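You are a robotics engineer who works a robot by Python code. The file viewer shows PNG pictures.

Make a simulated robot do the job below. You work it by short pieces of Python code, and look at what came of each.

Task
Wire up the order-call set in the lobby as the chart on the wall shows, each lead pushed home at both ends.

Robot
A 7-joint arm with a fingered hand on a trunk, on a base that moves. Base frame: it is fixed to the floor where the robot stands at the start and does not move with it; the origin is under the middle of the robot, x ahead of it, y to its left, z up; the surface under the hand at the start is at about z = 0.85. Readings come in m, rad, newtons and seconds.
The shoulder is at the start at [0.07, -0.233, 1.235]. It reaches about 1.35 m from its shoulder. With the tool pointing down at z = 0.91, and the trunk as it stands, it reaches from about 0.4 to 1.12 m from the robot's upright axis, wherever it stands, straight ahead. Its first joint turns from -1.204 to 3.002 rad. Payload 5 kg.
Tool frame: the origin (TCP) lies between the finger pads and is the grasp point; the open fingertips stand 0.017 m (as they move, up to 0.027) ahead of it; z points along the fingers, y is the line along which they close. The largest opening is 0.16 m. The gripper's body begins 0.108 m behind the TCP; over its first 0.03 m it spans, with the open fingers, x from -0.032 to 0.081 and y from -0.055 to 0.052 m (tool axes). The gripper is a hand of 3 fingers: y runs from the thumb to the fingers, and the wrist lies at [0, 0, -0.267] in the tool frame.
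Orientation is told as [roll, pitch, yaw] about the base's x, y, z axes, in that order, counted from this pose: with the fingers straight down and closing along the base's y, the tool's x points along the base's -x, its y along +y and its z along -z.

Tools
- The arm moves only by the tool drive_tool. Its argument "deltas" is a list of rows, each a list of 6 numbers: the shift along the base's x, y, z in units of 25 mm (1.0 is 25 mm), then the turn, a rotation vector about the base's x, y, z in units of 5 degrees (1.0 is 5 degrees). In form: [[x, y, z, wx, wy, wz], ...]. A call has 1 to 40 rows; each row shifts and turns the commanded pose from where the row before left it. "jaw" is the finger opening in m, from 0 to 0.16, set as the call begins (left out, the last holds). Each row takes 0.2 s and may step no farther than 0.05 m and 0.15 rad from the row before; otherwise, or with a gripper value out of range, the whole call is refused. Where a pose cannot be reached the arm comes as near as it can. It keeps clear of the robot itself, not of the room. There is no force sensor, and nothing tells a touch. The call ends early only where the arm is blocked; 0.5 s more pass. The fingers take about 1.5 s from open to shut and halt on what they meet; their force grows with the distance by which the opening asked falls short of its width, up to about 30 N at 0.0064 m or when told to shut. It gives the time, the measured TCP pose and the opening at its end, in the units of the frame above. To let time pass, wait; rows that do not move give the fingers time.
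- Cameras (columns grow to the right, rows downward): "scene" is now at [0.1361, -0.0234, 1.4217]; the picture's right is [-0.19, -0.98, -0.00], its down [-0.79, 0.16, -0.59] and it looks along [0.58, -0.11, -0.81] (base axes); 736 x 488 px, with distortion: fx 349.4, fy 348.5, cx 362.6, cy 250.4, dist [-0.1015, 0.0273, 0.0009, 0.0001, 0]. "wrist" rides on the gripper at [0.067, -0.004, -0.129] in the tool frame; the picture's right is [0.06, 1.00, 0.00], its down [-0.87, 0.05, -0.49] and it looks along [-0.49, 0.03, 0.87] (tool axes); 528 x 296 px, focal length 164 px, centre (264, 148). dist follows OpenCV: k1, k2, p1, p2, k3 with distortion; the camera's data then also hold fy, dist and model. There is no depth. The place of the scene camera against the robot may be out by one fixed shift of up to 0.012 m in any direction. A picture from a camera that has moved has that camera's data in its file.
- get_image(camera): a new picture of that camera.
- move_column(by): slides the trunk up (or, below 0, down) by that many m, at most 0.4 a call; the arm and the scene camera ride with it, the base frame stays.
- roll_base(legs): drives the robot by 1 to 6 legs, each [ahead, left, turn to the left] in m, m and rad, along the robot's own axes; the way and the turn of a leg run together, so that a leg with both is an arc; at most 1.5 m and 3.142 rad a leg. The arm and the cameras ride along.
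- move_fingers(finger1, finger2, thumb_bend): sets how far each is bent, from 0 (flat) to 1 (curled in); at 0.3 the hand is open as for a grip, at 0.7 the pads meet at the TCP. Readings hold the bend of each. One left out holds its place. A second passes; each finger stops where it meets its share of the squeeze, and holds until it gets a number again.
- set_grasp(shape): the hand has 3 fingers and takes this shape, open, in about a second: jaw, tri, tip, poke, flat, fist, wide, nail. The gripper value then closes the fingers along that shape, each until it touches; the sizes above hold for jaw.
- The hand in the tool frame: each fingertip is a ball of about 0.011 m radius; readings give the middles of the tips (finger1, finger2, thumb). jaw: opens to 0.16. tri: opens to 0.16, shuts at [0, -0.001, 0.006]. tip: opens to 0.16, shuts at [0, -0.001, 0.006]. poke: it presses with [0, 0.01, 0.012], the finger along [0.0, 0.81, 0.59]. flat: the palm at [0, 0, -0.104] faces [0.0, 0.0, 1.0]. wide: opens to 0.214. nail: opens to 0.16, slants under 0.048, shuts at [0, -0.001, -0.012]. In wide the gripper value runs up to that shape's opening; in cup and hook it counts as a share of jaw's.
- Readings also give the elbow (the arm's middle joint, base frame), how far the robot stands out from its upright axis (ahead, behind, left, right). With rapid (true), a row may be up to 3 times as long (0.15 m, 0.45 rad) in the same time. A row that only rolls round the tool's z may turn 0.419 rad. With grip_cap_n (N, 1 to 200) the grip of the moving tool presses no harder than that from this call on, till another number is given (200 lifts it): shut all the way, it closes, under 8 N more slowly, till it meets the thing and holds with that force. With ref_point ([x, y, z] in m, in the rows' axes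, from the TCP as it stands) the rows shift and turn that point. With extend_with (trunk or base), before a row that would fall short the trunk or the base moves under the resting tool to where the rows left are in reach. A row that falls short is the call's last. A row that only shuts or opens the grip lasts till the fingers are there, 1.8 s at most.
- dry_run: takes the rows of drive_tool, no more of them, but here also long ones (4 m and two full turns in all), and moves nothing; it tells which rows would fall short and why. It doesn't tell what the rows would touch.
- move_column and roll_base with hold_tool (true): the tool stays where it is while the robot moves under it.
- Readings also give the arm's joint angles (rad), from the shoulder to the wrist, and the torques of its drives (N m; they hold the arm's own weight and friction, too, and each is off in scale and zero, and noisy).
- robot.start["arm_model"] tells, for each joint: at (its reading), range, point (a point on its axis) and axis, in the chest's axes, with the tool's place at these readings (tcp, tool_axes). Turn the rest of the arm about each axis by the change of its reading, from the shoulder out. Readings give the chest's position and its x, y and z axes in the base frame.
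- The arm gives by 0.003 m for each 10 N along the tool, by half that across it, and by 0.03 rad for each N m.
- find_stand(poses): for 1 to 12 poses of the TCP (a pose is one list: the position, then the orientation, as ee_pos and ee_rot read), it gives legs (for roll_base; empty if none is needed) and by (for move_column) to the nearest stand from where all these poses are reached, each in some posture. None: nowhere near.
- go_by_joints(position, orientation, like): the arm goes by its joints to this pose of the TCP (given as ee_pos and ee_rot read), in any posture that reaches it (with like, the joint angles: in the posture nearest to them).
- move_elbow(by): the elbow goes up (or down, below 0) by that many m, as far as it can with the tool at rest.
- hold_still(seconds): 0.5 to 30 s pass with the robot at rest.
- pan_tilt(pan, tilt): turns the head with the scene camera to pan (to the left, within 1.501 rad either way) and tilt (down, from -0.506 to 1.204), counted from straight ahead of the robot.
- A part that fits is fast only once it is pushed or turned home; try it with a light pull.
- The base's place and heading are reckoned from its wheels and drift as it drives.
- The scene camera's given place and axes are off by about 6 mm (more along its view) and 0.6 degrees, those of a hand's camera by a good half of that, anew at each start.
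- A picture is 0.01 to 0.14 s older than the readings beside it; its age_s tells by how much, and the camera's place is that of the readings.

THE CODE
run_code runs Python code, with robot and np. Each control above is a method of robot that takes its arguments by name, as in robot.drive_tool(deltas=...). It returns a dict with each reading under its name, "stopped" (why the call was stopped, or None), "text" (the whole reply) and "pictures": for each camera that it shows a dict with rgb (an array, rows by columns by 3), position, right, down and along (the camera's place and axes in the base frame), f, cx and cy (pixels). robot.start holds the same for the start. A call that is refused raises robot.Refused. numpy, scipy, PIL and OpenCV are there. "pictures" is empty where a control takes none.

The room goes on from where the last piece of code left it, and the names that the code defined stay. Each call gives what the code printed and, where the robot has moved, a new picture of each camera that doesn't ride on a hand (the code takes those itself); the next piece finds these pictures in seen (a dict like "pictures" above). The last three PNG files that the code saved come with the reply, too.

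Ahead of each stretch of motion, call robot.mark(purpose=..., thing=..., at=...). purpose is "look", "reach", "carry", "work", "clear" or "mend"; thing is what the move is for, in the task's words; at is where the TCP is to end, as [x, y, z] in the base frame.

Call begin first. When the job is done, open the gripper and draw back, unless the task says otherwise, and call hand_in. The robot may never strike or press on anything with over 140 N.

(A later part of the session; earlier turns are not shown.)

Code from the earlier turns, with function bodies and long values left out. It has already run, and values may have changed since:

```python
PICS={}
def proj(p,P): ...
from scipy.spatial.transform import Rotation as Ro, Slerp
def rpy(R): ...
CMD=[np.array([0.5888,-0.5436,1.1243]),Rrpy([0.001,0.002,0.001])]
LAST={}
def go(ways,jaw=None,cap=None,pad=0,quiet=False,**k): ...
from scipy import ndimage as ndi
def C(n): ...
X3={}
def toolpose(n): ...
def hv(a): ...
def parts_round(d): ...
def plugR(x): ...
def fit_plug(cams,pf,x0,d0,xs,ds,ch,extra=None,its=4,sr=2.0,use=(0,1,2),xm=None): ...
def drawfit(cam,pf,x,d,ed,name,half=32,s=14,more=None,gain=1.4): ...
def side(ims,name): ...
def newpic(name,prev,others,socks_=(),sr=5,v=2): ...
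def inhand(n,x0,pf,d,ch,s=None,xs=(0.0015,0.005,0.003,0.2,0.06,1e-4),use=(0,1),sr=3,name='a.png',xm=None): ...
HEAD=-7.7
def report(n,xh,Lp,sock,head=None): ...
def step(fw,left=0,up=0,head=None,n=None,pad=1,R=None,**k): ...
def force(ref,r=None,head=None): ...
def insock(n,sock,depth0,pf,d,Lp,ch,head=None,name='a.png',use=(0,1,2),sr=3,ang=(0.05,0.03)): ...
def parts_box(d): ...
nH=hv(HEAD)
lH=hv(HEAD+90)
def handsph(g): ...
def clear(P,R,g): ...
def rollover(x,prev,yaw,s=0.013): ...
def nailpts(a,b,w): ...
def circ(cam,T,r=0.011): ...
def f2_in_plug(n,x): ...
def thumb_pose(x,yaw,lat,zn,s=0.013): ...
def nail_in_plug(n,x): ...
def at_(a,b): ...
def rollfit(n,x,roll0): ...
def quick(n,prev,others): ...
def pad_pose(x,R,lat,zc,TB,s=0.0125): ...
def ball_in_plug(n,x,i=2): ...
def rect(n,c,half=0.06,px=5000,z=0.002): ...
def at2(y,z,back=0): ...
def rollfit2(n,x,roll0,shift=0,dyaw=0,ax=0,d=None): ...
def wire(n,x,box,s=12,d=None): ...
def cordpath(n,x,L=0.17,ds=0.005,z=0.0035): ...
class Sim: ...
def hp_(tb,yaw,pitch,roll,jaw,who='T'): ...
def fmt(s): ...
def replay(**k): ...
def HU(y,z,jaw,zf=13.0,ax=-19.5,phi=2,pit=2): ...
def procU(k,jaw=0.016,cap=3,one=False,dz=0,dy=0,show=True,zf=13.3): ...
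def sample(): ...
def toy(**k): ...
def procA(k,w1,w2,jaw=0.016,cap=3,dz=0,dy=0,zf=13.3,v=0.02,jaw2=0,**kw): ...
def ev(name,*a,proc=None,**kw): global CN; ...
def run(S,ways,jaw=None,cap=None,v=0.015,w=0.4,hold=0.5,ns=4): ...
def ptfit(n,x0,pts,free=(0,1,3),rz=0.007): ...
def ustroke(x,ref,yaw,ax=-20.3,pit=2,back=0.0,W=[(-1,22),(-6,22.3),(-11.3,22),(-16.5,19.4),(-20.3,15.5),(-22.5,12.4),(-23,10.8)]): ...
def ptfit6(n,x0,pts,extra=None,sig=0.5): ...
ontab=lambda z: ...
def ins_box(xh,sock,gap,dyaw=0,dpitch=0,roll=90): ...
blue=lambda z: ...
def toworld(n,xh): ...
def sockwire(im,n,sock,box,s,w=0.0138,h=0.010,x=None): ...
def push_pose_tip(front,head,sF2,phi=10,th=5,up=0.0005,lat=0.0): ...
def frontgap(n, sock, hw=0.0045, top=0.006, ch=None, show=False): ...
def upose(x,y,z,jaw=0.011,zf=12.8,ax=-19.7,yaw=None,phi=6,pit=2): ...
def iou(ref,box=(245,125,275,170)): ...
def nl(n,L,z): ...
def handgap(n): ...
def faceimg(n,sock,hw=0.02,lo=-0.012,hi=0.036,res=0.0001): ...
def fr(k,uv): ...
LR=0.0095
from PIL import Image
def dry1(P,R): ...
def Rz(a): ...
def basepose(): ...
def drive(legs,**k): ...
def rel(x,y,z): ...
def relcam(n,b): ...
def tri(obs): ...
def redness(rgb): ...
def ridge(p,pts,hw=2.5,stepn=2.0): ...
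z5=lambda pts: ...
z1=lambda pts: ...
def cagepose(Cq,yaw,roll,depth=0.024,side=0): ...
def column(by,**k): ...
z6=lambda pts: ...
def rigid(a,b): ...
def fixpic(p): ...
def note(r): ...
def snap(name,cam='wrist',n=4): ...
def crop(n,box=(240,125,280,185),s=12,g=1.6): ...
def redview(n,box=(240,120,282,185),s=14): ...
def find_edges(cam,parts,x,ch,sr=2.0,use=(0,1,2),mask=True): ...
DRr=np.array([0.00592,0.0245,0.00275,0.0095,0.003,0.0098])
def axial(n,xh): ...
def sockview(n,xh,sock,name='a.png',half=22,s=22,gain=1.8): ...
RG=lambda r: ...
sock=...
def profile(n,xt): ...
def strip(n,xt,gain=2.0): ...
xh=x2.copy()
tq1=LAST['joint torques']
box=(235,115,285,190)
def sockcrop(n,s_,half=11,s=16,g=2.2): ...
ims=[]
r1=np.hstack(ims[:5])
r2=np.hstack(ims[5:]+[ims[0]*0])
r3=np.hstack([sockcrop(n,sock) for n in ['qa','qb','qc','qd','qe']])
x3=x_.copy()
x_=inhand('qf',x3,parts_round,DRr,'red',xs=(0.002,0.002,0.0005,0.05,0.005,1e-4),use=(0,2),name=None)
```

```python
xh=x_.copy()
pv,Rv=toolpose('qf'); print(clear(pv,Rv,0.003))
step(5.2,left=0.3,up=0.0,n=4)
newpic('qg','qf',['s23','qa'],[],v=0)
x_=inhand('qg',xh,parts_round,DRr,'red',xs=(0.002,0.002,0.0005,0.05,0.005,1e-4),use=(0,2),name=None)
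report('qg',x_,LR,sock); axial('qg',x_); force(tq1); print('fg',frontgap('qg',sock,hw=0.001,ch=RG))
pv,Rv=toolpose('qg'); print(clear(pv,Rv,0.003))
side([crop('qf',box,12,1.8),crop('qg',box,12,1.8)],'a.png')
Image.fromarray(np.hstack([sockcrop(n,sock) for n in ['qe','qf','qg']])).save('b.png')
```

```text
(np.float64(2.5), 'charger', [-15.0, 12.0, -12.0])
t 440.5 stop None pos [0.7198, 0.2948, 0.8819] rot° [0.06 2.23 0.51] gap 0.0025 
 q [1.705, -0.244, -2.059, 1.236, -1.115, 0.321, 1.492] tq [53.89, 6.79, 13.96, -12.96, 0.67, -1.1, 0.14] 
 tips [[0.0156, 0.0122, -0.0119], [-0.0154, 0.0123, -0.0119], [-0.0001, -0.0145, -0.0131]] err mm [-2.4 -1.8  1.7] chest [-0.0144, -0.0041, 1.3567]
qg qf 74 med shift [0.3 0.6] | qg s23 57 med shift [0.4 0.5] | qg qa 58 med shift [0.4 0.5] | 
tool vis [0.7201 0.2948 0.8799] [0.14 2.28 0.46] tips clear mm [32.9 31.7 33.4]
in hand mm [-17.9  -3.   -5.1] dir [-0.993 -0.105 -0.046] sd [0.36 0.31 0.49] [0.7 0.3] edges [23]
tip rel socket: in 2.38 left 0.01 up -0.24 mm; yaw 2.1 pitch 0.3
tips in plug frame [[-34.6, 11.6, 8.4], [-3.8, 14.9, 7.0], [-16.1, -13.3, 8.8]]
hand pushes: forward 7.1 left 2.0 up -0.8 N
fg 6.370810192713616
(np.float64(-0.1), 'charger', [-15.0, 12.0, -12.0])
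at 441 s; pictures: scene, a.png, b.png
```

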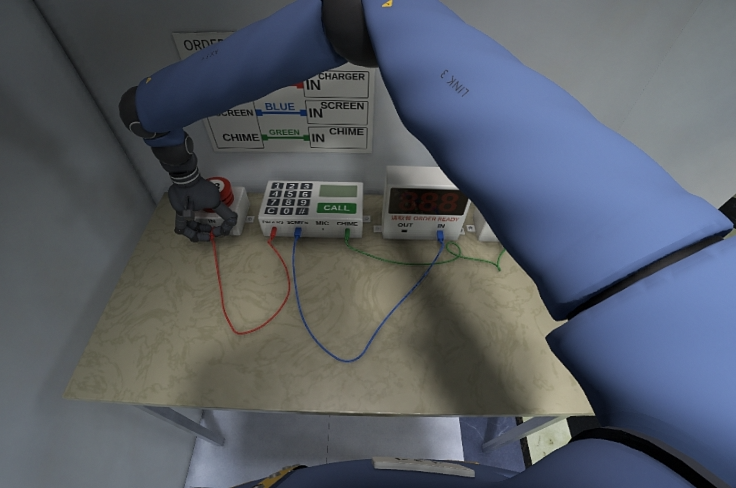

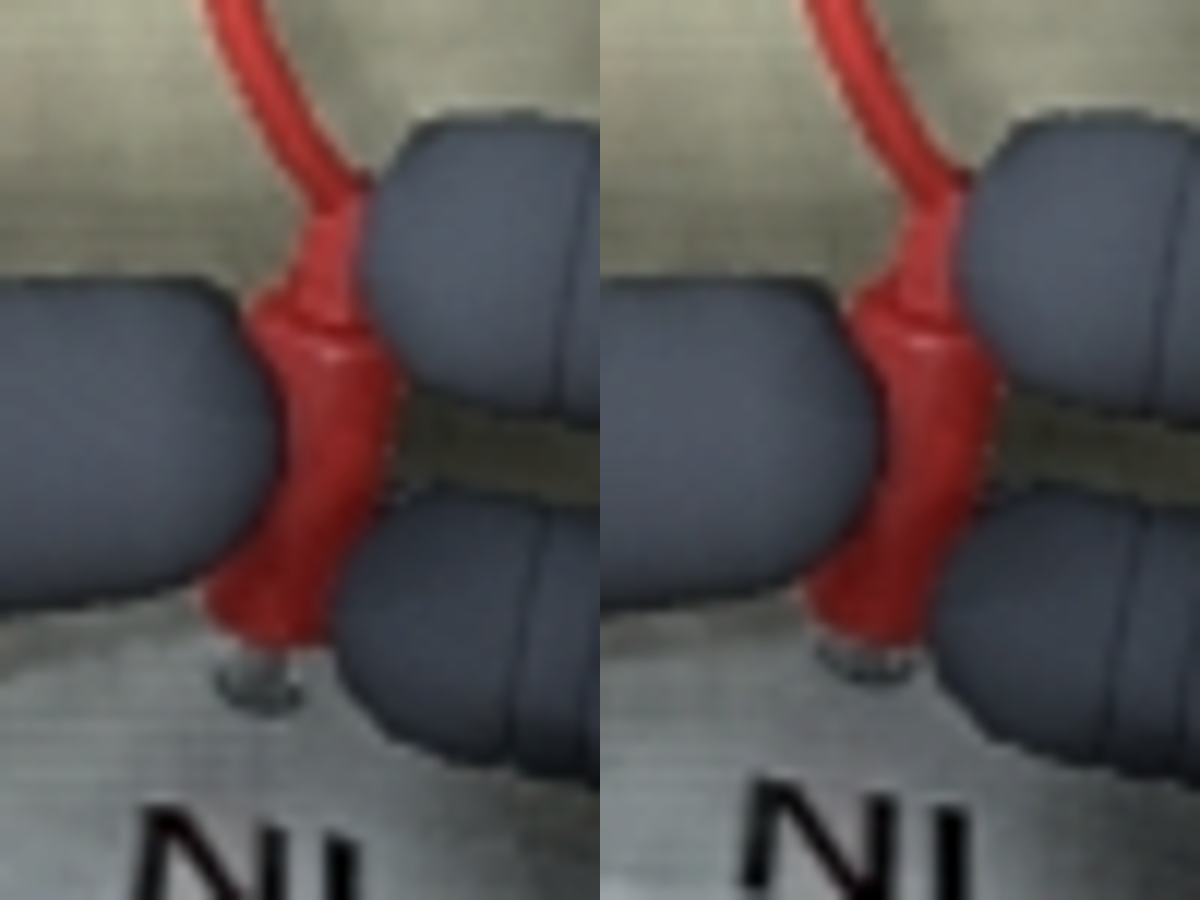

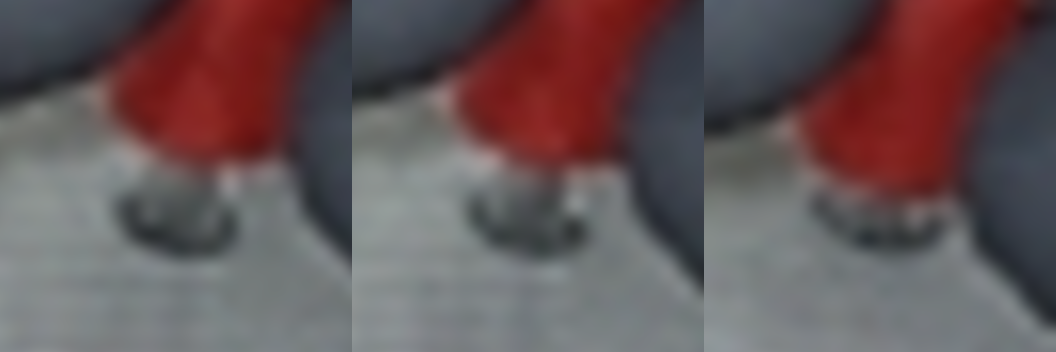

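```python
step(-3.4,n=2)
newpic('qh','qg',['s23','qa'],[],v=0)
force(tq1); print('fg',frontgap('qh',sock,hw=0.001,ch=RG))
pv,Rv=toolpose('qh'); print(clear(pv,Rv,0.003))
Image.fromarray(np.hstack([sockcrop(n,sock) for n in ['qf','qg','qh']])).save('b.png')
```

```text
t 441.2 stop None pos [0.7198, 0.2946, 0.8817] rot° [0.11 2.23 0.4 ] gap 0.0022 
 q [1.705, -0.243, -2.058, 1.241, -1.115, 0.318, 1.496] tq [50.25, 2.5, 14.98, -7.26, 0.28, 1.07, 0.13] 
 tips [[0.0153, 0.0104, -0.0115], [-0.0154, 0.0123, -0.0119], [-0.0001, -0.0145, -0.0131]] err mm [ 1.  -2.5  1.5] chest [-0.0127, -0.0027, 1.3545]
qh qg 74 med shift [-0.7 -0.9] | qh s23 59 med shift [-0.9 -0.8] | qh qa 59 med shift [-0.7 -0.9] | 
tool vis [0.7202 0.2946 0.8797] [0.15 2.16 0.44] tips clear mm [32.3 31.5 33.2]
hand pushes: forward -1.2 left 0.2 up -1.1 N
fg 6.238351295128671
(np.float64(-0.1), 'charger', [-15.0, 12.0, -12.0])
at 441 s; pictures: scene, b.png
```

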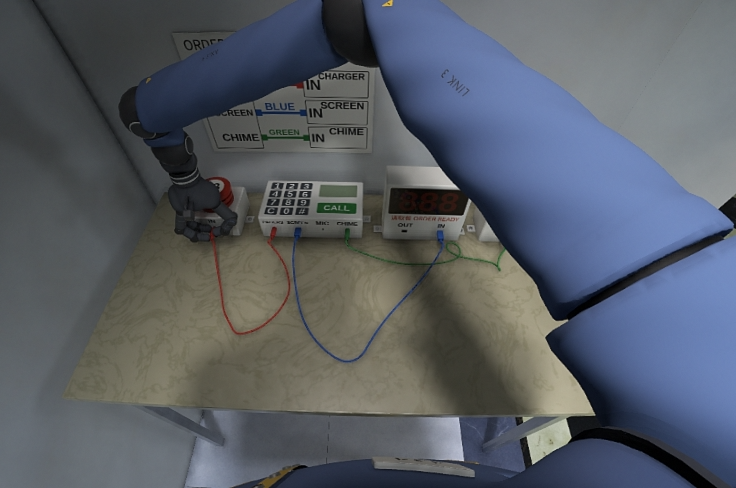

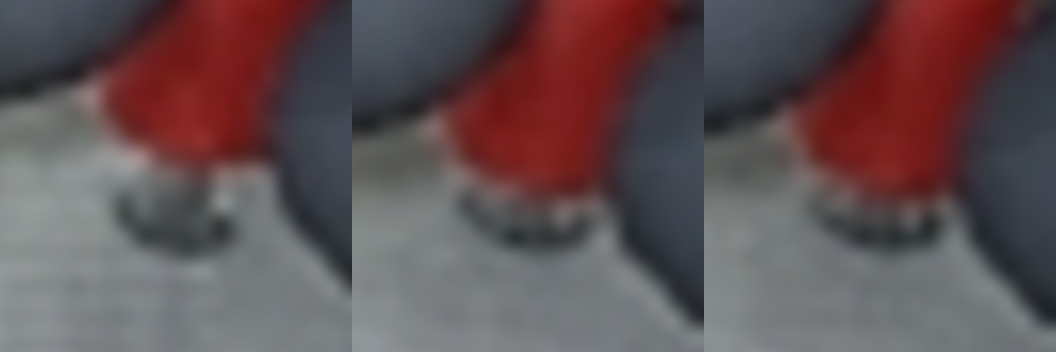

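```python
print(LAST['robot x, y, heading'])
go([(CMD[0]-0.0005*lH,CMD[1])],jaw=0.005,cap=14,nmin=2)
newpic('qi','qh',['s23','qa'],[],v=0)
force(tq1); print('fg',frontgap('qi',sock,hw=0.001,ch=RG))
side([crop('qh',box,12,1.8),crop('qi',box,12,1.8)],'a.png')
```

```text
[-0.0185, -0.0029, -0.01]
t 442.0 stop None pos [0.7199, 0.295, 0.8808] rot° [0.11 2.23 0.51] gap 0.0045 
 q [1.705, -0.244, -2.058, 1.241, -1.115, 0.318, 1.494] tq [49.26, 3.25, 14.65, -8.07, 0.08, 0.77, 0.11] 
 tips [[0.0142, 0.0118, -0.0117], [-0.0145, 0.0125, -0.0122], [-0.0004, -0.0145, -0.0134]] err mm [ 1.1 -1.6  0.6] chest [-0.0129, -0.0026, 1.3545]
qi qh 74 med shift [0.7 0.2] | qi s23 61 med shift [0.8 0.1] | qi qa 60 med shift [0.7 0.1] | 
tool vis [0.7191 0.2952 0.8797] [0.11 2.22 0.55] tips clear mm [32.4 31.8 33.5]
hand pushes: forward -0.2 left -0.1 up -2.2 N
fg 7.060838949949067
at 442 s; pictures: scene, a.png
```

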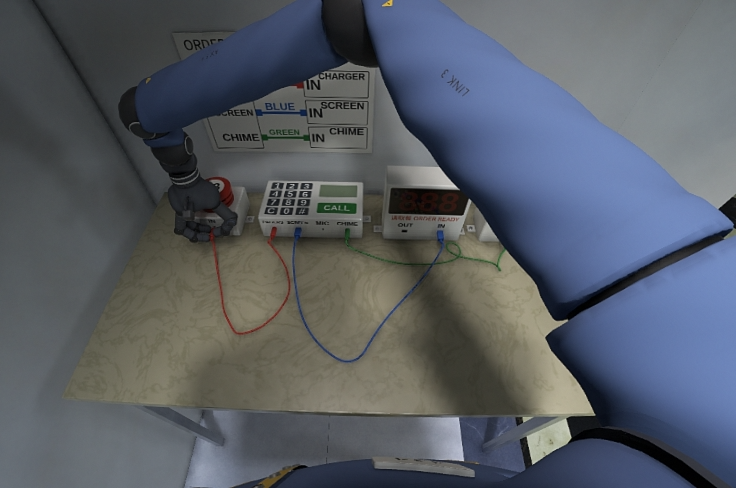

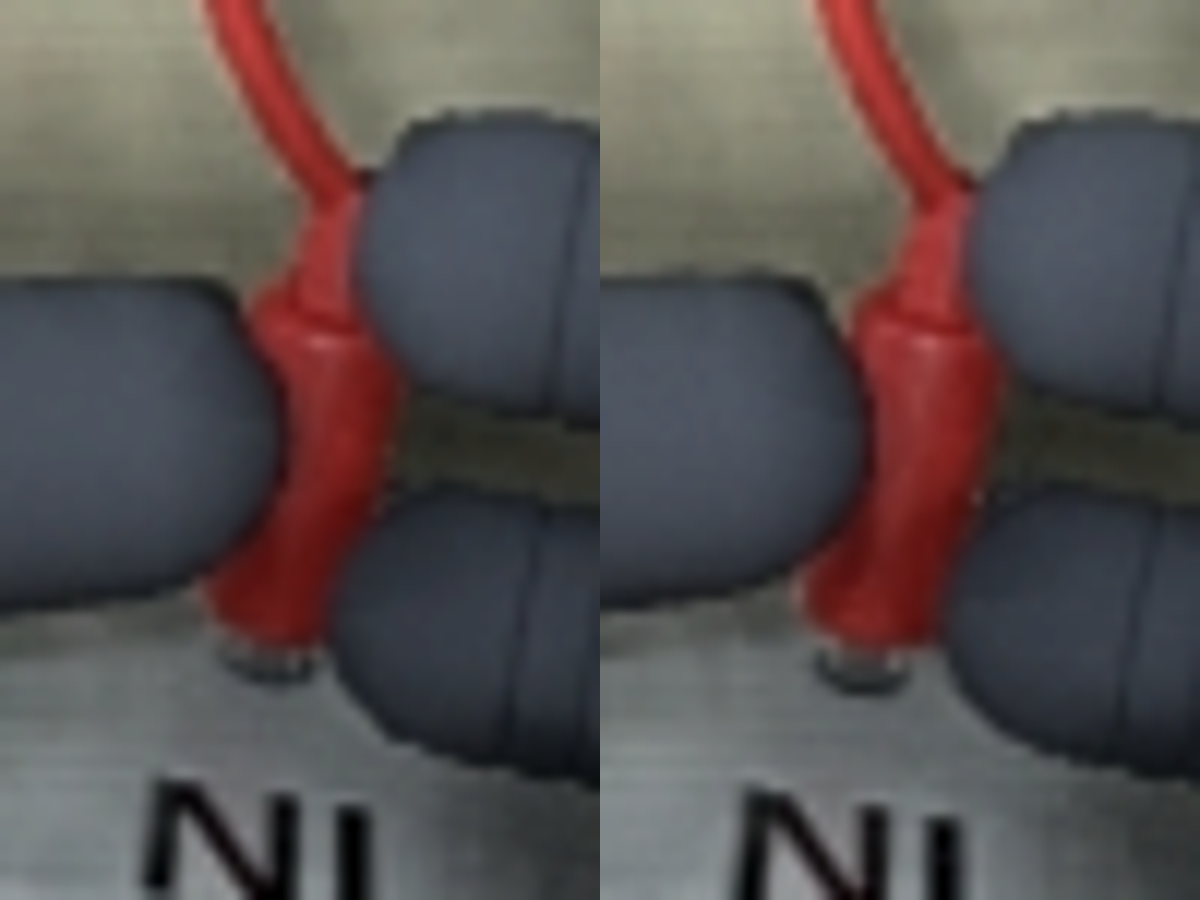

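```python
step(-2.0,n=2)
newpic('qj','qi',['s23','qa'],[],v=0)
force(tq1); print('fg',frontgap('qj',sock,hw=0.001,ch=RG))
side([crop('qi',box,12,1.8),crop('qj',box,12,1.8)],'a.png')
```

```text
t 442.7 stop None pos [0.7177, 0.2955, 0.8803] rot° [0.11 2.23 0.51] gap 0.0045 
 q [1.703, -0.244, -2.056, 1.243, -1.117, 0.316, 1.497] tq [50.43, 4.2, 14.65, -7.83, 0.21, 0.66, 0.3] 
 tips [[0.0142, 0.0118, -0.0117], [-0.0145, 0.0125, -0.0122], [-0.0004, -0.0145, -0.0134]] err mm [ 0.9 -1.3  0.1] chest [-0.0129, -0.0026, 1.3545]
qj qi 74 med shift [ 0.9 -0.1] | qj s23 61 med shift [ 0.9 -0.1] | qj qa 61 med shift [ 0.9 -0.1] | 
tool vis [0.7179 0.2956 0.8794] [0.12 2.19 0.54] tips clear mm [32.1 31.5 33.2]
hand pushes: forward 0.3 left 0.0 up -1.4 N
fg 7.264235174342648
at 443 s; pictures: scene, a.png
```

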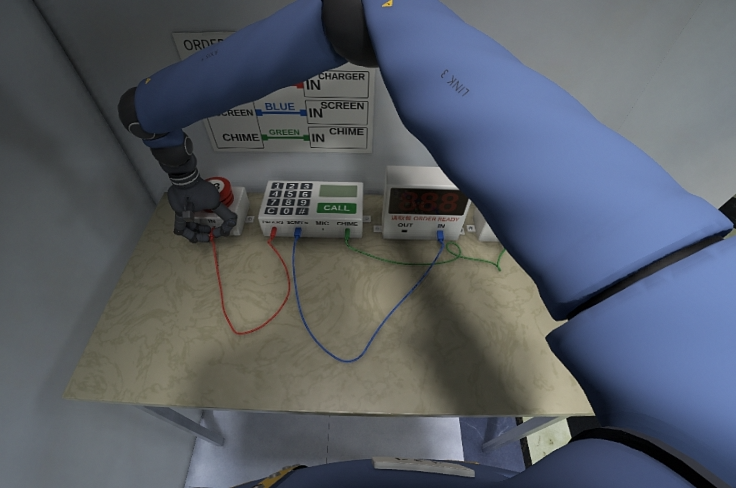

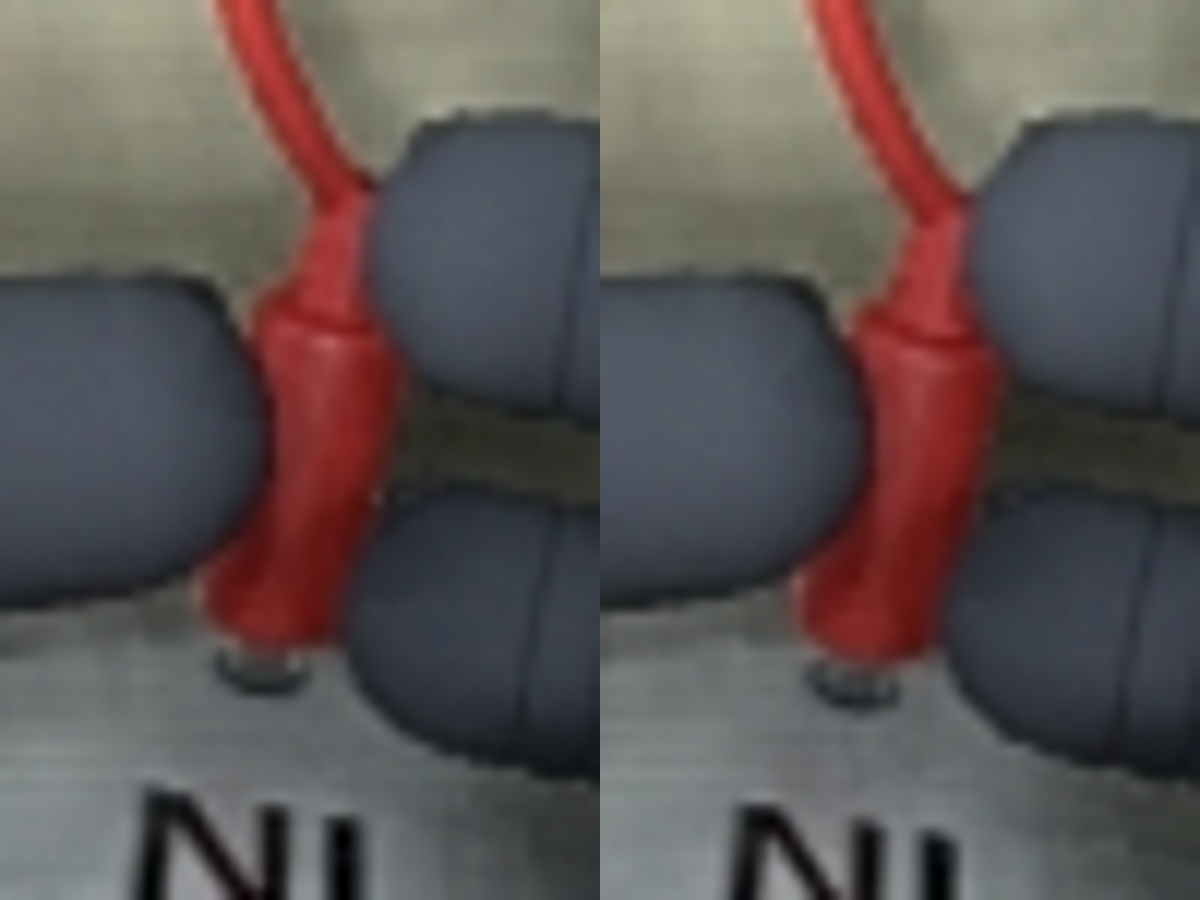

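```python
step(-3.5,up=0.2,n=3)
newpic('qk','qj',['s23','qa'],[],v=0)
force(tq1); print('fg',frontgap('qk',sock,hw=0.001,ch=RG))
side([crop('qj',box,12,1.8),crop('qk',box,12,1.8)],'a.png')
```

```text
t 443.7 stop None pos [0.7144, 0.2985, 0.8811] rot° [0.11 2.23 0.51] gap 0.005 
 q [1.705, -0.243, -2.051, 1.253, -1.119, 0.311, 1.504] tq [49.94, 2.86, 14.92, -8.06, 0.2, 0.59, 0.1] 
 tips [[0.0154, 0.0127, -0.0122], [-0.0145, 0.0125, -0.0122], [-0.0004, -0.0145, -0.0134]] err mm [1.1 1.2 0.7] chest [-0.0129, -0.0026, 1.3545]
qk qj 71 med shift [-0.7 -0.6] | qk s23 60 med shift [-0.7 -0.5] | qk qa 64 med shift [-0.7 -0.6] | 
tool vis [0.7135 0.2964 0.8798] [0.12 2.23 0.51] tips clear mm [33.  31.8 33.5]
hand pushes: forward 0.3 left 0.4 up -1.8 N
fg 7.178379568155104
at 444 s; pictures: scene, a.png
```

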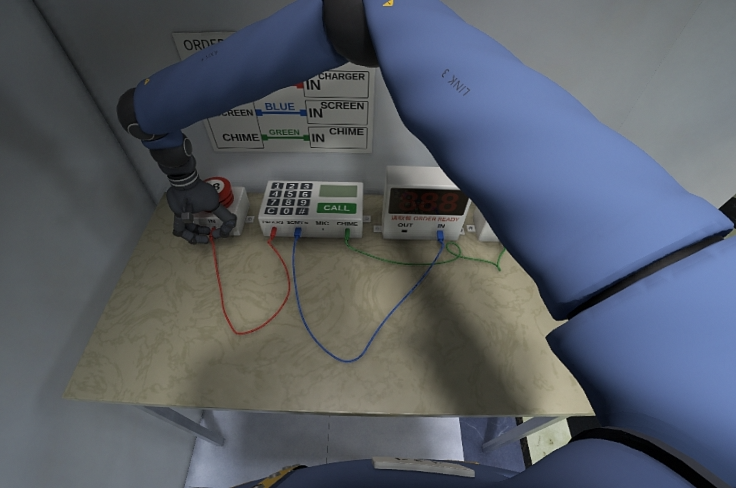

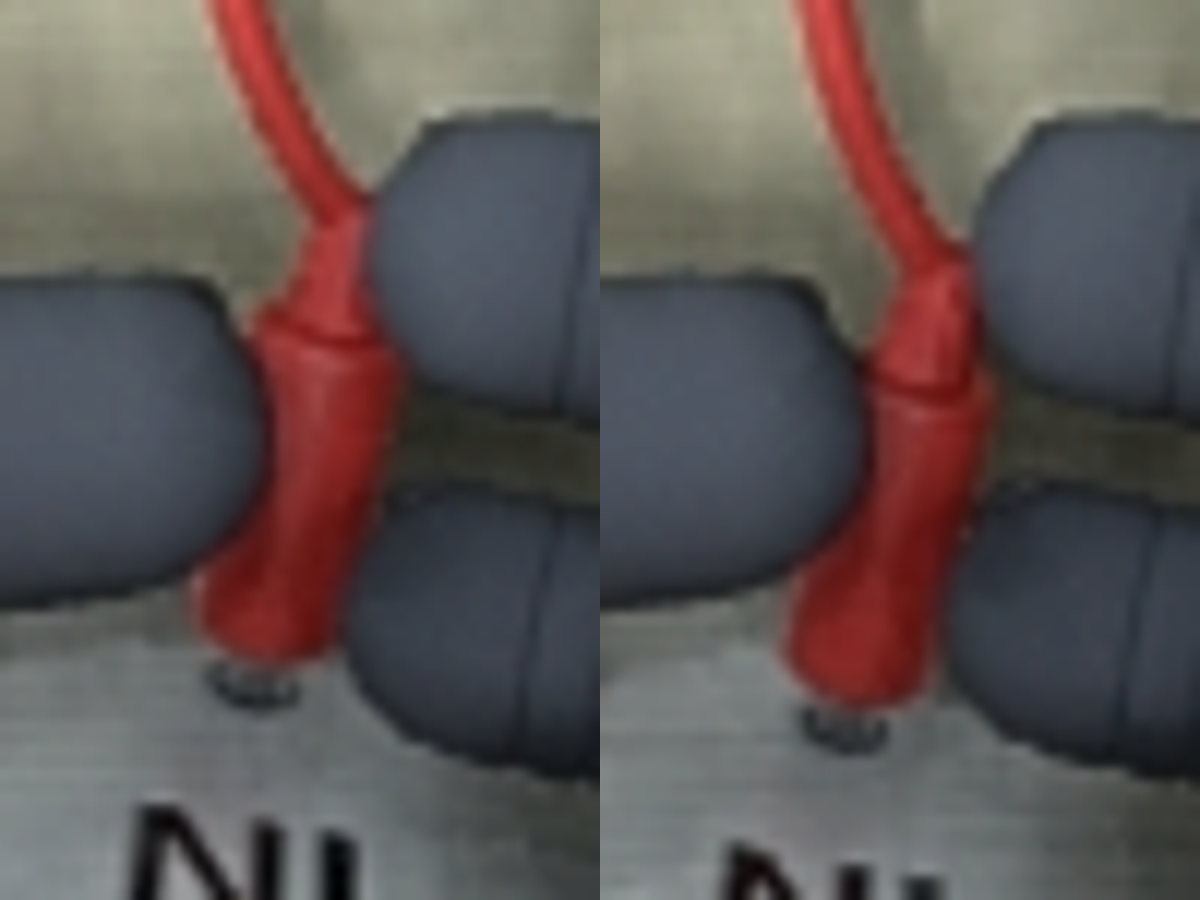

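```python
step(-2.0,n=2)
newpic('ql','qk',['s23','qa'],[],v=0)
fg=frontgap('ql',sock,hw=0.001,ch=RG); print('fg',fg)
xs_=insock('ql',sock,0.0095-fg/1e3,parts_round,DRr,LR,'red',use=(0,2),name=None)
pv,Rv=toolpose('ql'); T=PICS['ql']['tips']@Rv.T+pv; sF2=(sock-T[1])@nH*1e3-fg; print('F2 behind front',sF2)
if fg<7.8 and 11.5<sF2<13.8:
    go([(CMD[0],CMD[1])],jaw=0.0005,cap=14,nmin=2)
    newpic('qm','ql',['s23','qa'],[],v=0)
    force(tq1); fg=frontgap('qm',sock,hw=0.001,ch=RG); print('fg',fg)
    xs_=insock('qm',sock,0.0095-fg/1e3,parts_round,DRr,LR,'red',use=(0,2),name=None)
    side([crop('ql',box,12,1.8),crop('qm',box,12,1.8)],'a.png')
else: side([crop('qk',box,12,1.8),crop('ql',box,12,1.8)],'a.png')
```

```text
t 444.4 stop None pos [0.7115, 0.2973, 0.8805] rot° [0.11 2.23 0.51] gap 0.0054 
 q [1.703, -0.243, -2.051, 1.257, -1.119, 0.307, 1.508] tq [49.5, 4.16, 14.66, -6.72, 0.13, 0.54, 0.09] 
 tips [[0.0154, 0.0127, -0.0122], [-0.0145, 0.0125, -0.0122], [-0.0004, -0.0145, -0.0134]] err mm [ 0.2 -0.3  0.1] chest [-0.0129, -0.0026, 1.3545]
ql qk 74 med shift [0.8 1. ] | ql s23 59 med shift [0.2 1.2] | ql qa 62 med shift [0.6 1.1] | 
tool vis [0.7121 0.2967 0.8793] [0.14 2.23 0.54] tips clear mm [32.5 31.4 33.1]
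fg 7.345425592213871
body front from face 8.17 mm (±0.44), yaw -0.4 pitch 0.5 tips in plug frame [[-42.1, 10.9, 8.0], [-12.6, 15.2, 6.6], [-22.4, -13.6, 8.3]]
F2 behind front 13.335692067803834
t 445.3 stop None pos [0.7115, 0.2972, 0.8805] rot° [0.11 2.23 0.51] gap 0.0019 
 q [1.703, -0.243, -2.051, 1.257, -1.119, 0.307, 1.508] tq [50.47, 2.91, 15.18, -7.5, 0.3, 0.63, 0.22] 
 tips [[0.0146, 0.0072, -0.0142], [-0.0151, 0.0119, -0.0116], [0.0, -0.0135, -0.013]] err mm [ 0.2 -0.4  0.1] chest [-0.0129, -0.0026, 1.3545]
qm ql 78 med shift [-0.1  0.2] | qm s23 62 med shift [-0.1  0.3] | qm qa 64 med shift [-0.1  0.3] | 
tool vis [0.7119 0.2968 0.8792] [0.12 2.21 0.54] tips clear mm [34.5 30.7 32.7]
hand pushes: forward -0.0 left 0.6 up -1.3 N
fg 7.475335384306363
body front from face 9.30 mm (±3.02), yaw 0.1 pitch 0.0 tips in plug frame [[-39.5, 5.9, 9.4], [-10.9, 14.8, 5.7], [-22.2, -12.5, 7.6]]
at 445 s; pictures: scene, a.png
```

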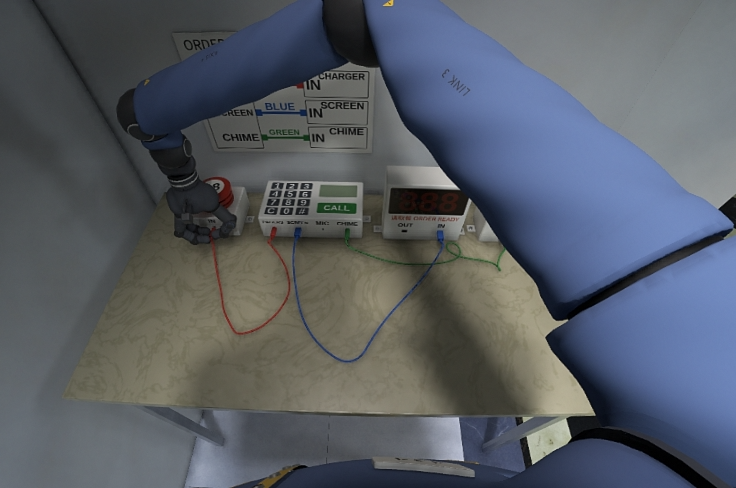

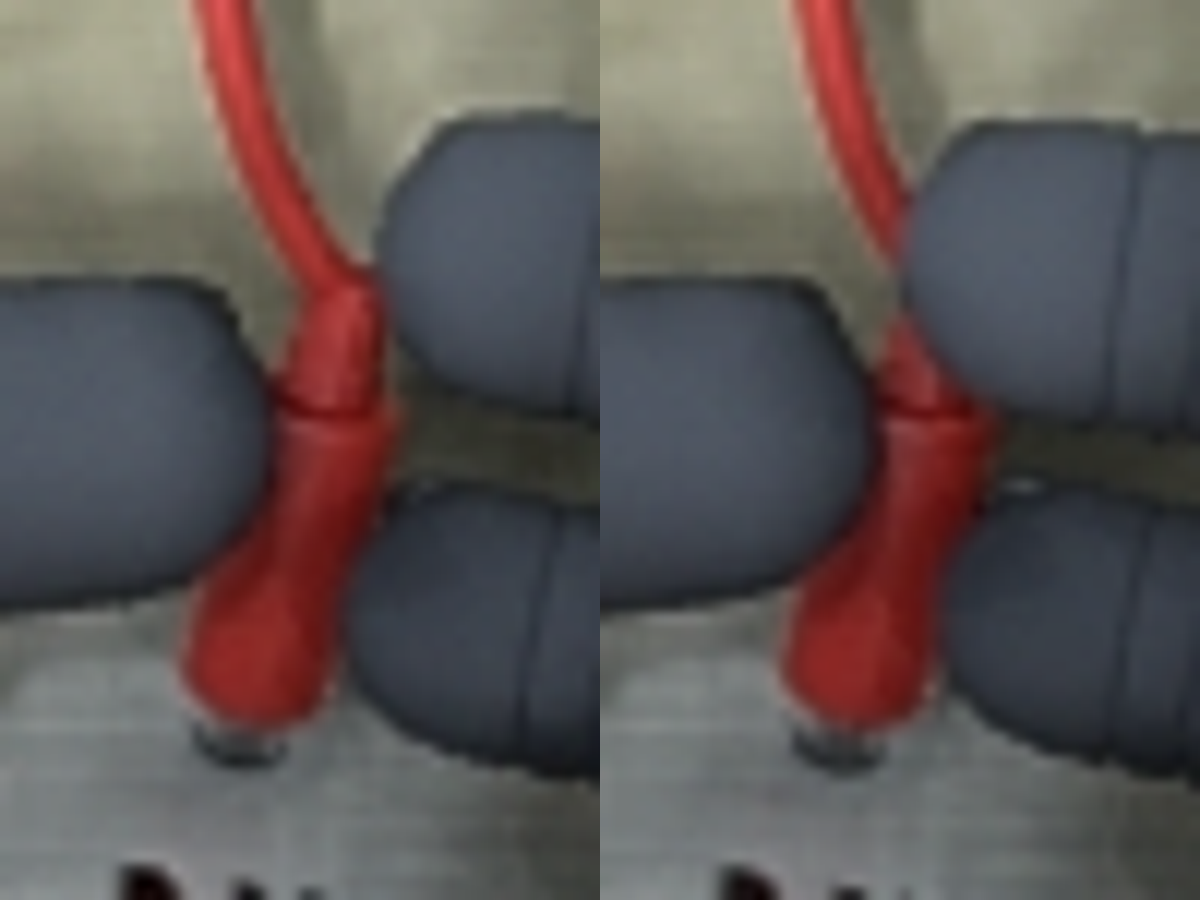

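```python
step(6.5,n=4,cap=17)
newpic('qn','qm',['s23','qa'],[],v=0)
force(tq1); fg=frontgap('qn',sock,hw=0.001,ch=RG); print('fg',fg)
pv,Rv=toolpose('qn'); T=PICS['qn']['tips']@Rv.T+pv; print('F2 behind front',(sock-T[1])@nH*1e3-fg, clear(pv,Rv,0.002))
side([crop('qm',box,12,1.8),crop('qn',box,12,1.8)],'a.png')
```

```text
t 446.7 stop None pos [0.7144, 0.298, 0.8811] rot° [0.   2.29 0.74] gap 0.0 
 q [1.707, -0.246, -2.063, 1.248, -1.108, 0.323, 1.501] tq [54.36, 10.18, 12.56, -13.53, -0.48, -1.75, 0.29] 
 tips [[0.015, 0.0019, -0.0165], [-0.0143, 0.0136, -0.01], [-0.0002, -0.0122, -0.0128]] err mm [-3.4  1.3  0.7] chest [-0.0144, -0.0033, 1.3561]
qn qm 80 med shift [-0.3 -0.6] | qn s23 62 med shift [ 0.1 -0.7] | qn qa 65 med shift [-0.2 -0.7] | 
tool vis [0.7141 0.2967 0.8792] [0.09 2.44 0.72] tips clear mm [36.8 29.1 32.5]
hand pushes: forward 9.5 left -0.8 up -0.7 N
fg 7.047396562132796
F2 behind front 12.098731714023724 (np.float64(6.1), 'charger', [-15.0, 12.0, -12.0])
at 447 s; pictures: scene, a.png
```

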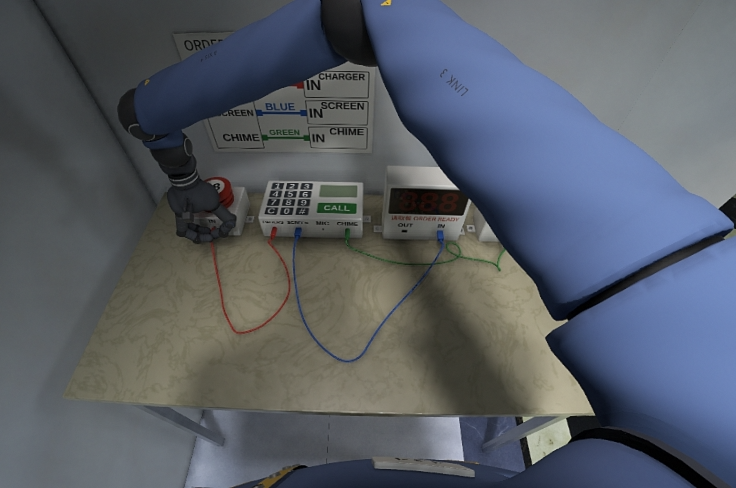

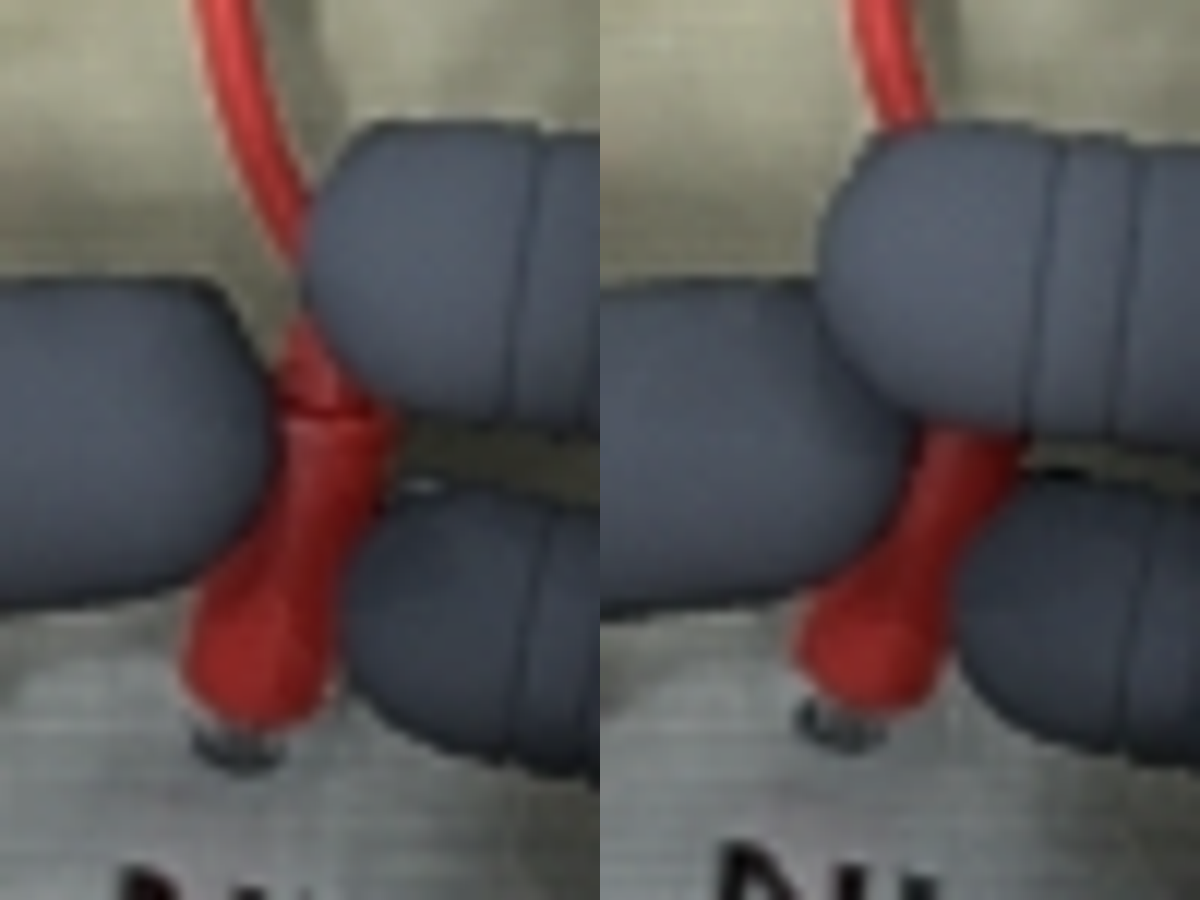

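```python
for n in ['ql','qn']:
    fg=frontgap(n,sock,hw=0.001,ch=RG)
    for y0 in ((0,) if n=='ql' else (-4,-7,-10)):
        x0=np.r_[sock-fg/1e3*hv(HEAD+y0),np.radians(HEAD+y0),0,0]
        def ex(z):
            u=plugR(z)[:,0]; t=((sock-z[:3])@hv(HEAD))/(u@hv(HEAD)); q=z[:3]+t*u-sock
            return [q@lH/0.0004,q[2]/0.0003]
        x,_,ED,sd=fit_plug([C(n)],parts_round,x0,DRr,[0.002]*3+[0.1,0.03,1e-4],[1e-5]*len(DRr),'red',extra=ex,use=(0,),sr=2,its=6)
        print(n,y0,'front %.2f yaw %.1f pitch %.1f'%((sock-x[:3])@nH*1e3,np.degrees(x[3])-HEAD,np.degrees(x[4])),np.round(np.degrees(sd[3:5]),1),len(ED[0]))
ims=[]
for y0 in (-3,-6,-9):
    x0=np.r_[sock-7.2e-3*hv(HEAD+y0),np.radians(HEAD+y0),0,0]
    ims.append(drawfit(C('qn'),parts_round,x0,DRr,None,None,half=22,s=15,gain=2.0))
side(ims,'a.png')
Image.fromarray(np.clip(PICS['qn']['rgb']*1.5,0,255).astype(np.uint8)).resize((1584,888),Image.BICUBIC).save('b.png')
```

```text
ql 0 front 8.10 yaw -0.1 pitch 0.1 [0.7 1.7] 13
Traceback (most recent call last):
  File "code248", line 9, in <module>
    x,_,ED,sd=fit_plug([C(n)],parts_round,x0,DRr,[0.002]*3+[0.1,0.03,1e-4],[1e-5]*len(DRr),'red',extra=ex,use=(0,),sr=2,its=6)
              ~~~~~~~~^^^^^^^^^^^^^^^^^^^^^^^^^^^^^^^^^^^^^^^^^^^^^^^^^^^^^^^^^^^^^^^^^^^^^^^^^^^^^^^^^^^^^^^^^^^^^^^^^^^^^^^^
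  File "code19", line 70, in fit_plug
    f=least_squares(res,np.zeros(len(z))); z=z+f.x*sig
  File "code19", line 68, in res
    r=np.concatenate(out); r=r/np.sqrt(np.sqrt(1+r*r))
ValueError: need at least one array to concatenate
at 447 s; pictures: none, as the robot has not moved
```

```python
ims=[]
for y0 in (-3,-6,-9):
    x0=np.r_[sock-7.2e-3*hv(HEAD+y0),np.radians(HEAD+y0),0,0]
    ims.append(drawfit(C('qn'),parts_round,x0,DRr,None,None,half=22,s=15,gain=2.0))
side(ims,'a.png')
Image.fromarray(np.clip(PICS['qn']['rgb']*1.5,0,255).astype(np.uint8)).resize((1584,888),Image.BICUBIC).save('b.png')
x0=np.r_[sock-7.4e-3*hv(HEAD),np.radians(HEAD),0,0]
side([drawfit(C(n),parts_round,x0,DRr,None,None,half=22,s=15,gain=2.0) for n in ('ql','qm','qn')],'c.png')
```

```text
at 447 s; pictures: a.png, b.png, c.png
```

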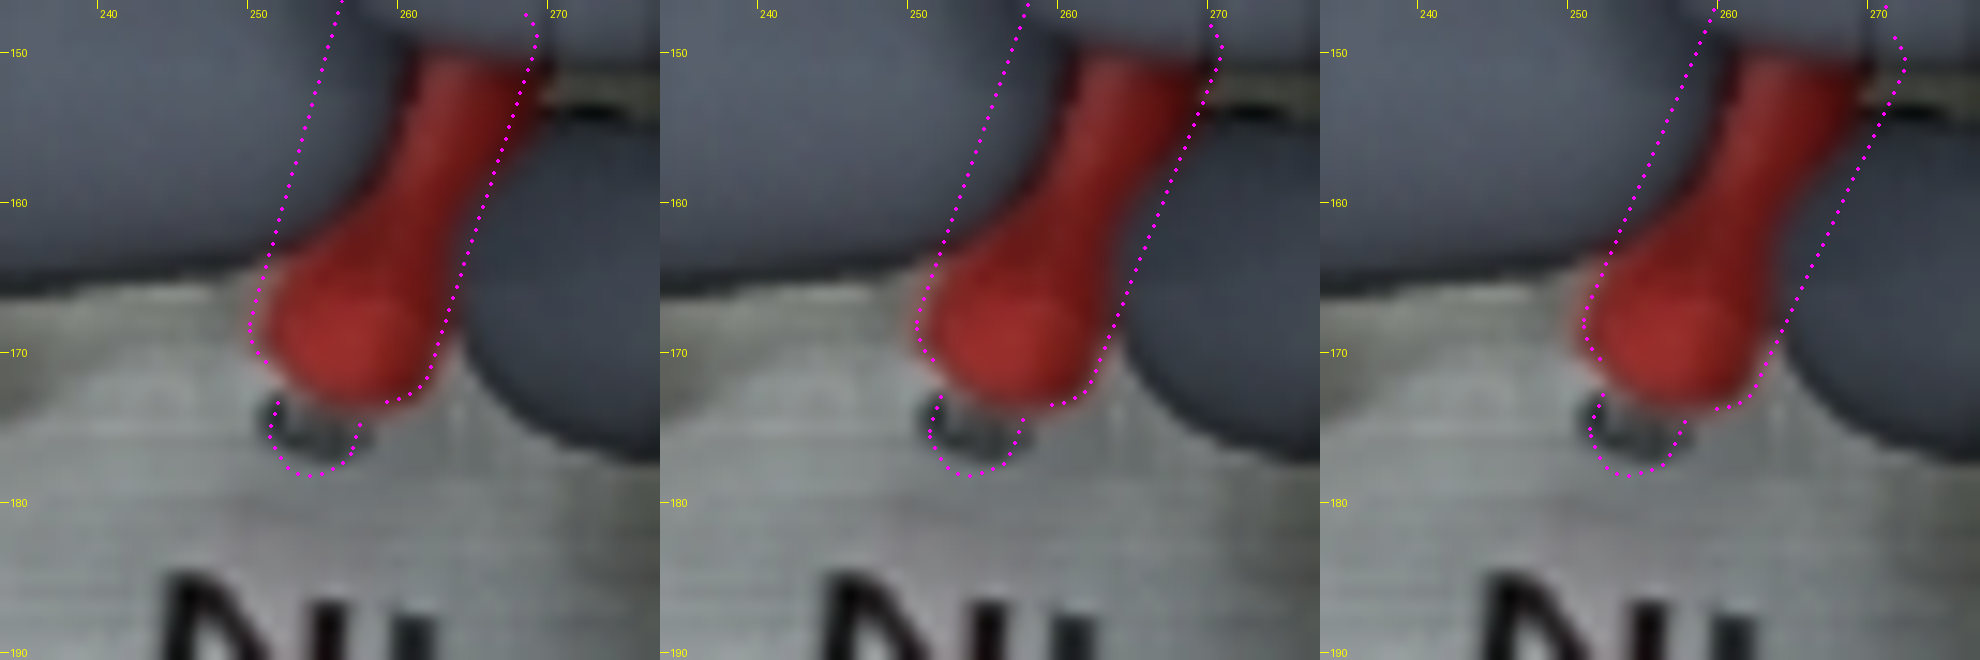

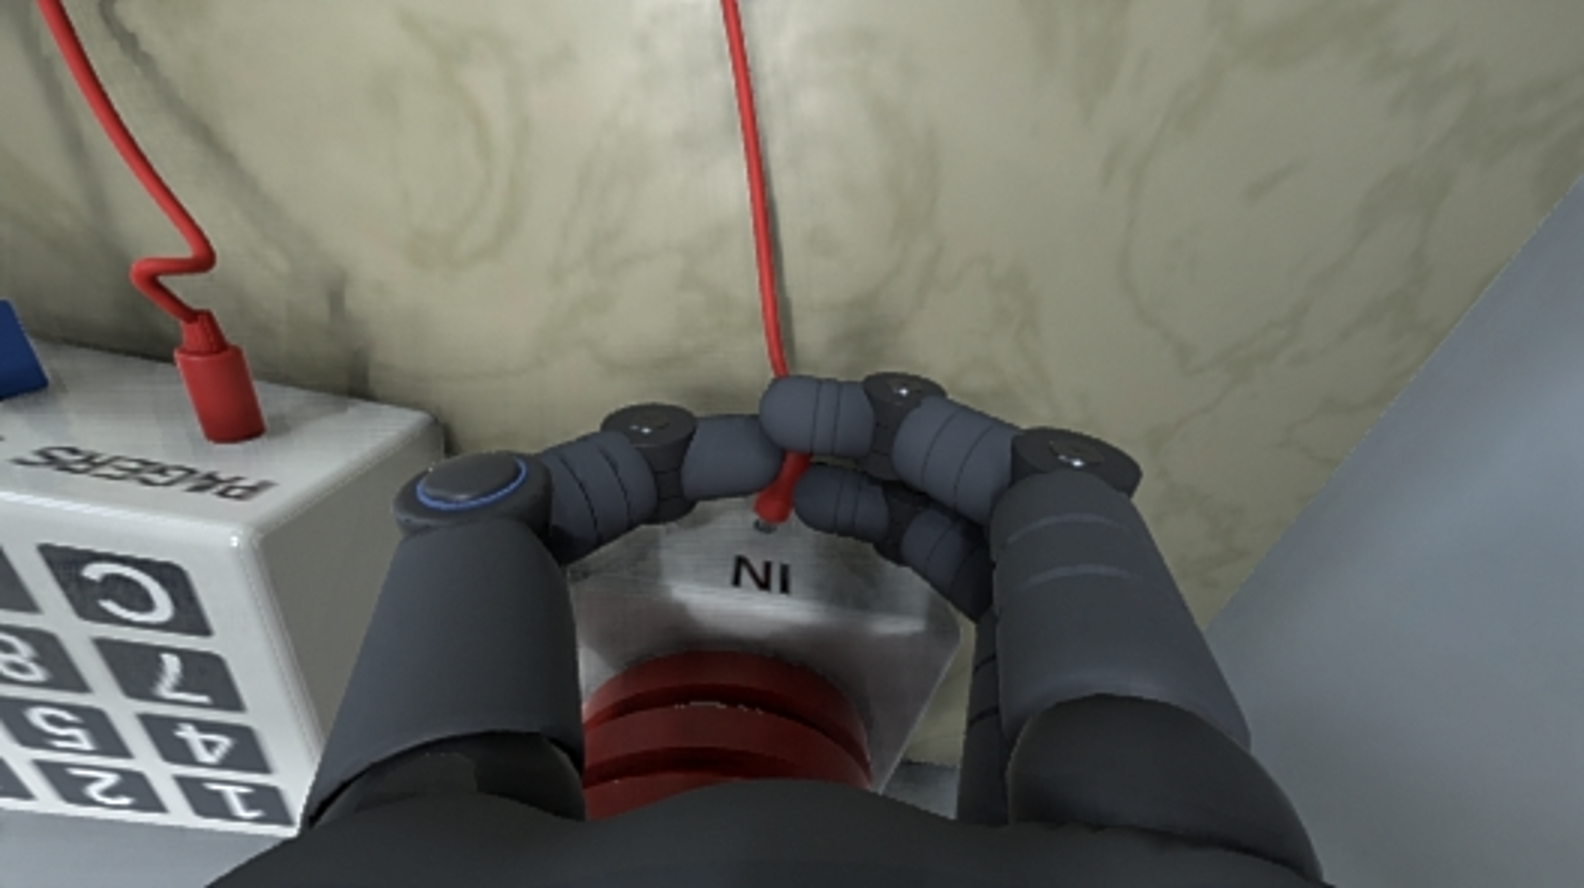

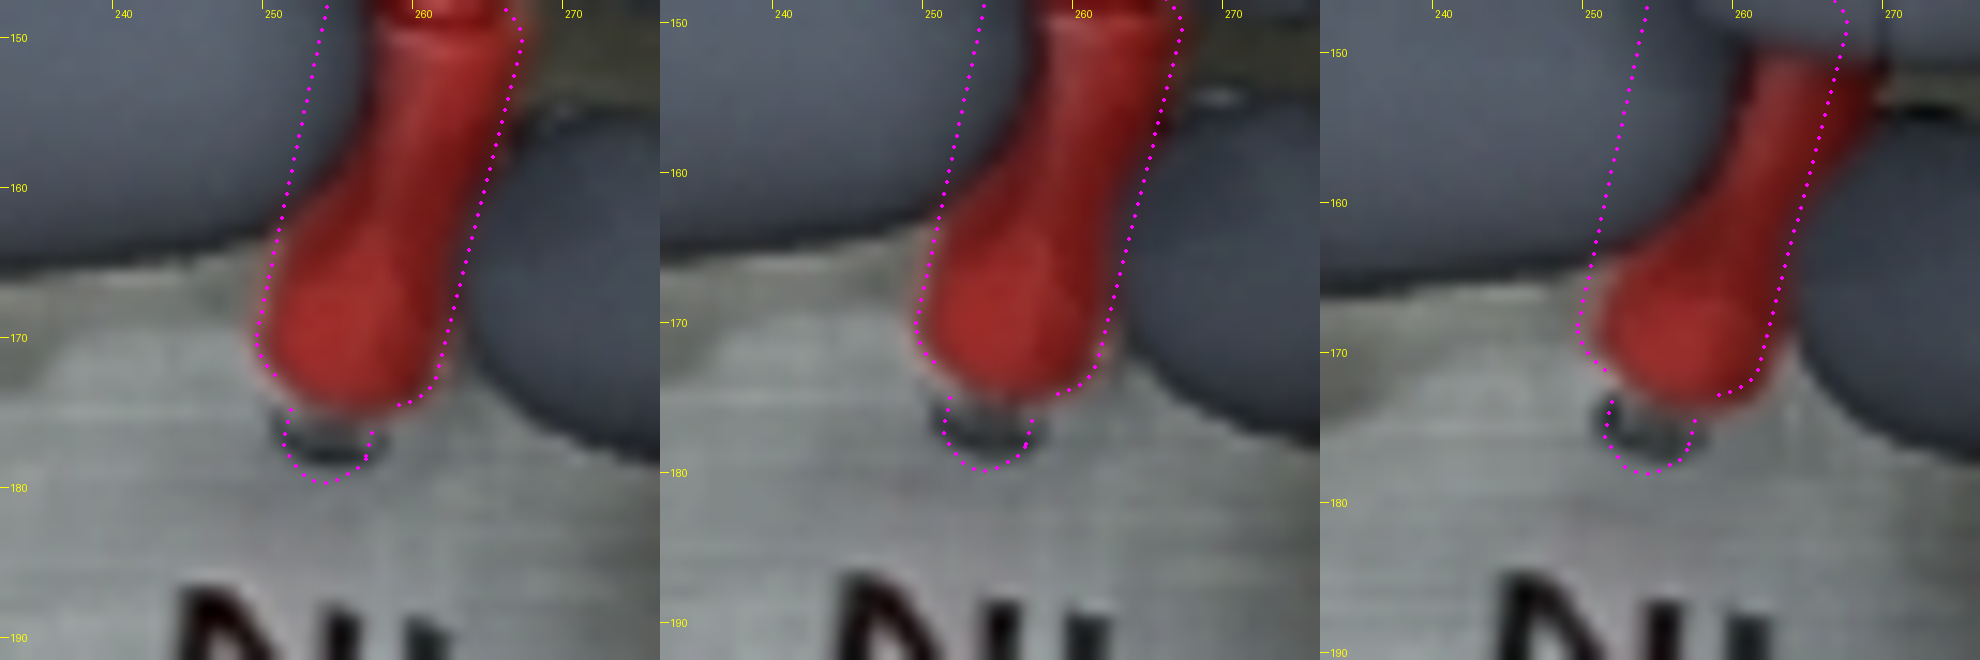

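```python
robot.mark(purpose='work',thing='red lead into charger IN (straighten and press home)',at=[0.7215,0.2925,0.881])
pv,Rv=toolpose('qn')
Q=Ro.from_euler('z',6,degrees=True).as_matrix(); piv=sock+0.001*nH
dP=(Q@(pv-piv)+piv)-pv; print(dP*1e3)
go([(CMD[0]-0.0028*nH+0.3*dP,Ro.from_euler('z',1.8,degrees=True).as_matrix()@CMD[1]),(CMD[0]-0.0028*nH+dP-0.0003*lH,Q@CMD[1])],v=0.002,w=0.03,nmin=4,pad=1,ease=False)
newpic('qo','qn',['s23','qa'],[],v=0)
force(tq1); fg=frontgap('qo',sock,hw=0.001,ch=RG); print('fg',fg)
pv,Rv=toolpose('qo'); T=PICS['qo']['tips']@Rv.T+pv; print('F2 behind front',(sock-T[1])@nH*1e3-fg, clear(pv,Rv,0.002))
def yawviews(n,ys=(3,0,-3),name='a.png'):
    fg=frontgap(n,sock,hw=0.001,ch=RG)
    side([drawfit(C(n),parts_round,np.r_[sock-(fg+0.1)*1e-3*hv(HEAD+y0),np.radians(HEAD+y0),0,0],DRr,None,None,half=22,s=15,gain=2.0) for y0 in ys],name)
yawviews('qo'); side([crop('qn',box,12,1.8),crop('qo',box,12,1.8)],'b.png')
```

```text
[-0.389  -3.4036  0.    ]
t 447.9 stop None pos [0.7137, 0.2926, 0.8813] rot° [0.29 2.18 6.82] gap 0.0 
 q [1.719, -0.244, -2.077, 1.262, -1.091, 0.33, 1.41] tq [52.01, 8.76, 12.64, -10.44, -0.33, -0.55, 0.38] 
 tips [[0.015, 0.0019, -0.0165], [-0.0143, 0.0136, -0.01], [-0.0002, -0.0122, -0.0128]] err mm [-0.9 -0.8  0.9] chest [-0.0133, -0.0034, 1.3577]
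qo qn 68 med shift [-0.3  0.1] | qo s23 60 med shift [-0.4  0.1] | qo qa 65 med shift [-0.3  0.1] | 
tool vis [0.7138 0.293  0.8794] [0.36 2.16 6.52] tips clear mm [36.9 29.4 32.6]
hand pushes: forward 5.1 left -1.2 up -1.9 N
fg 6.773783844852386
F2 behind front 13.840033839809205 (np.float64(2.8), 'charger', [0.0, -52.0, -45.0])
at 448 s; pictures: scene, a.png, b.png
```

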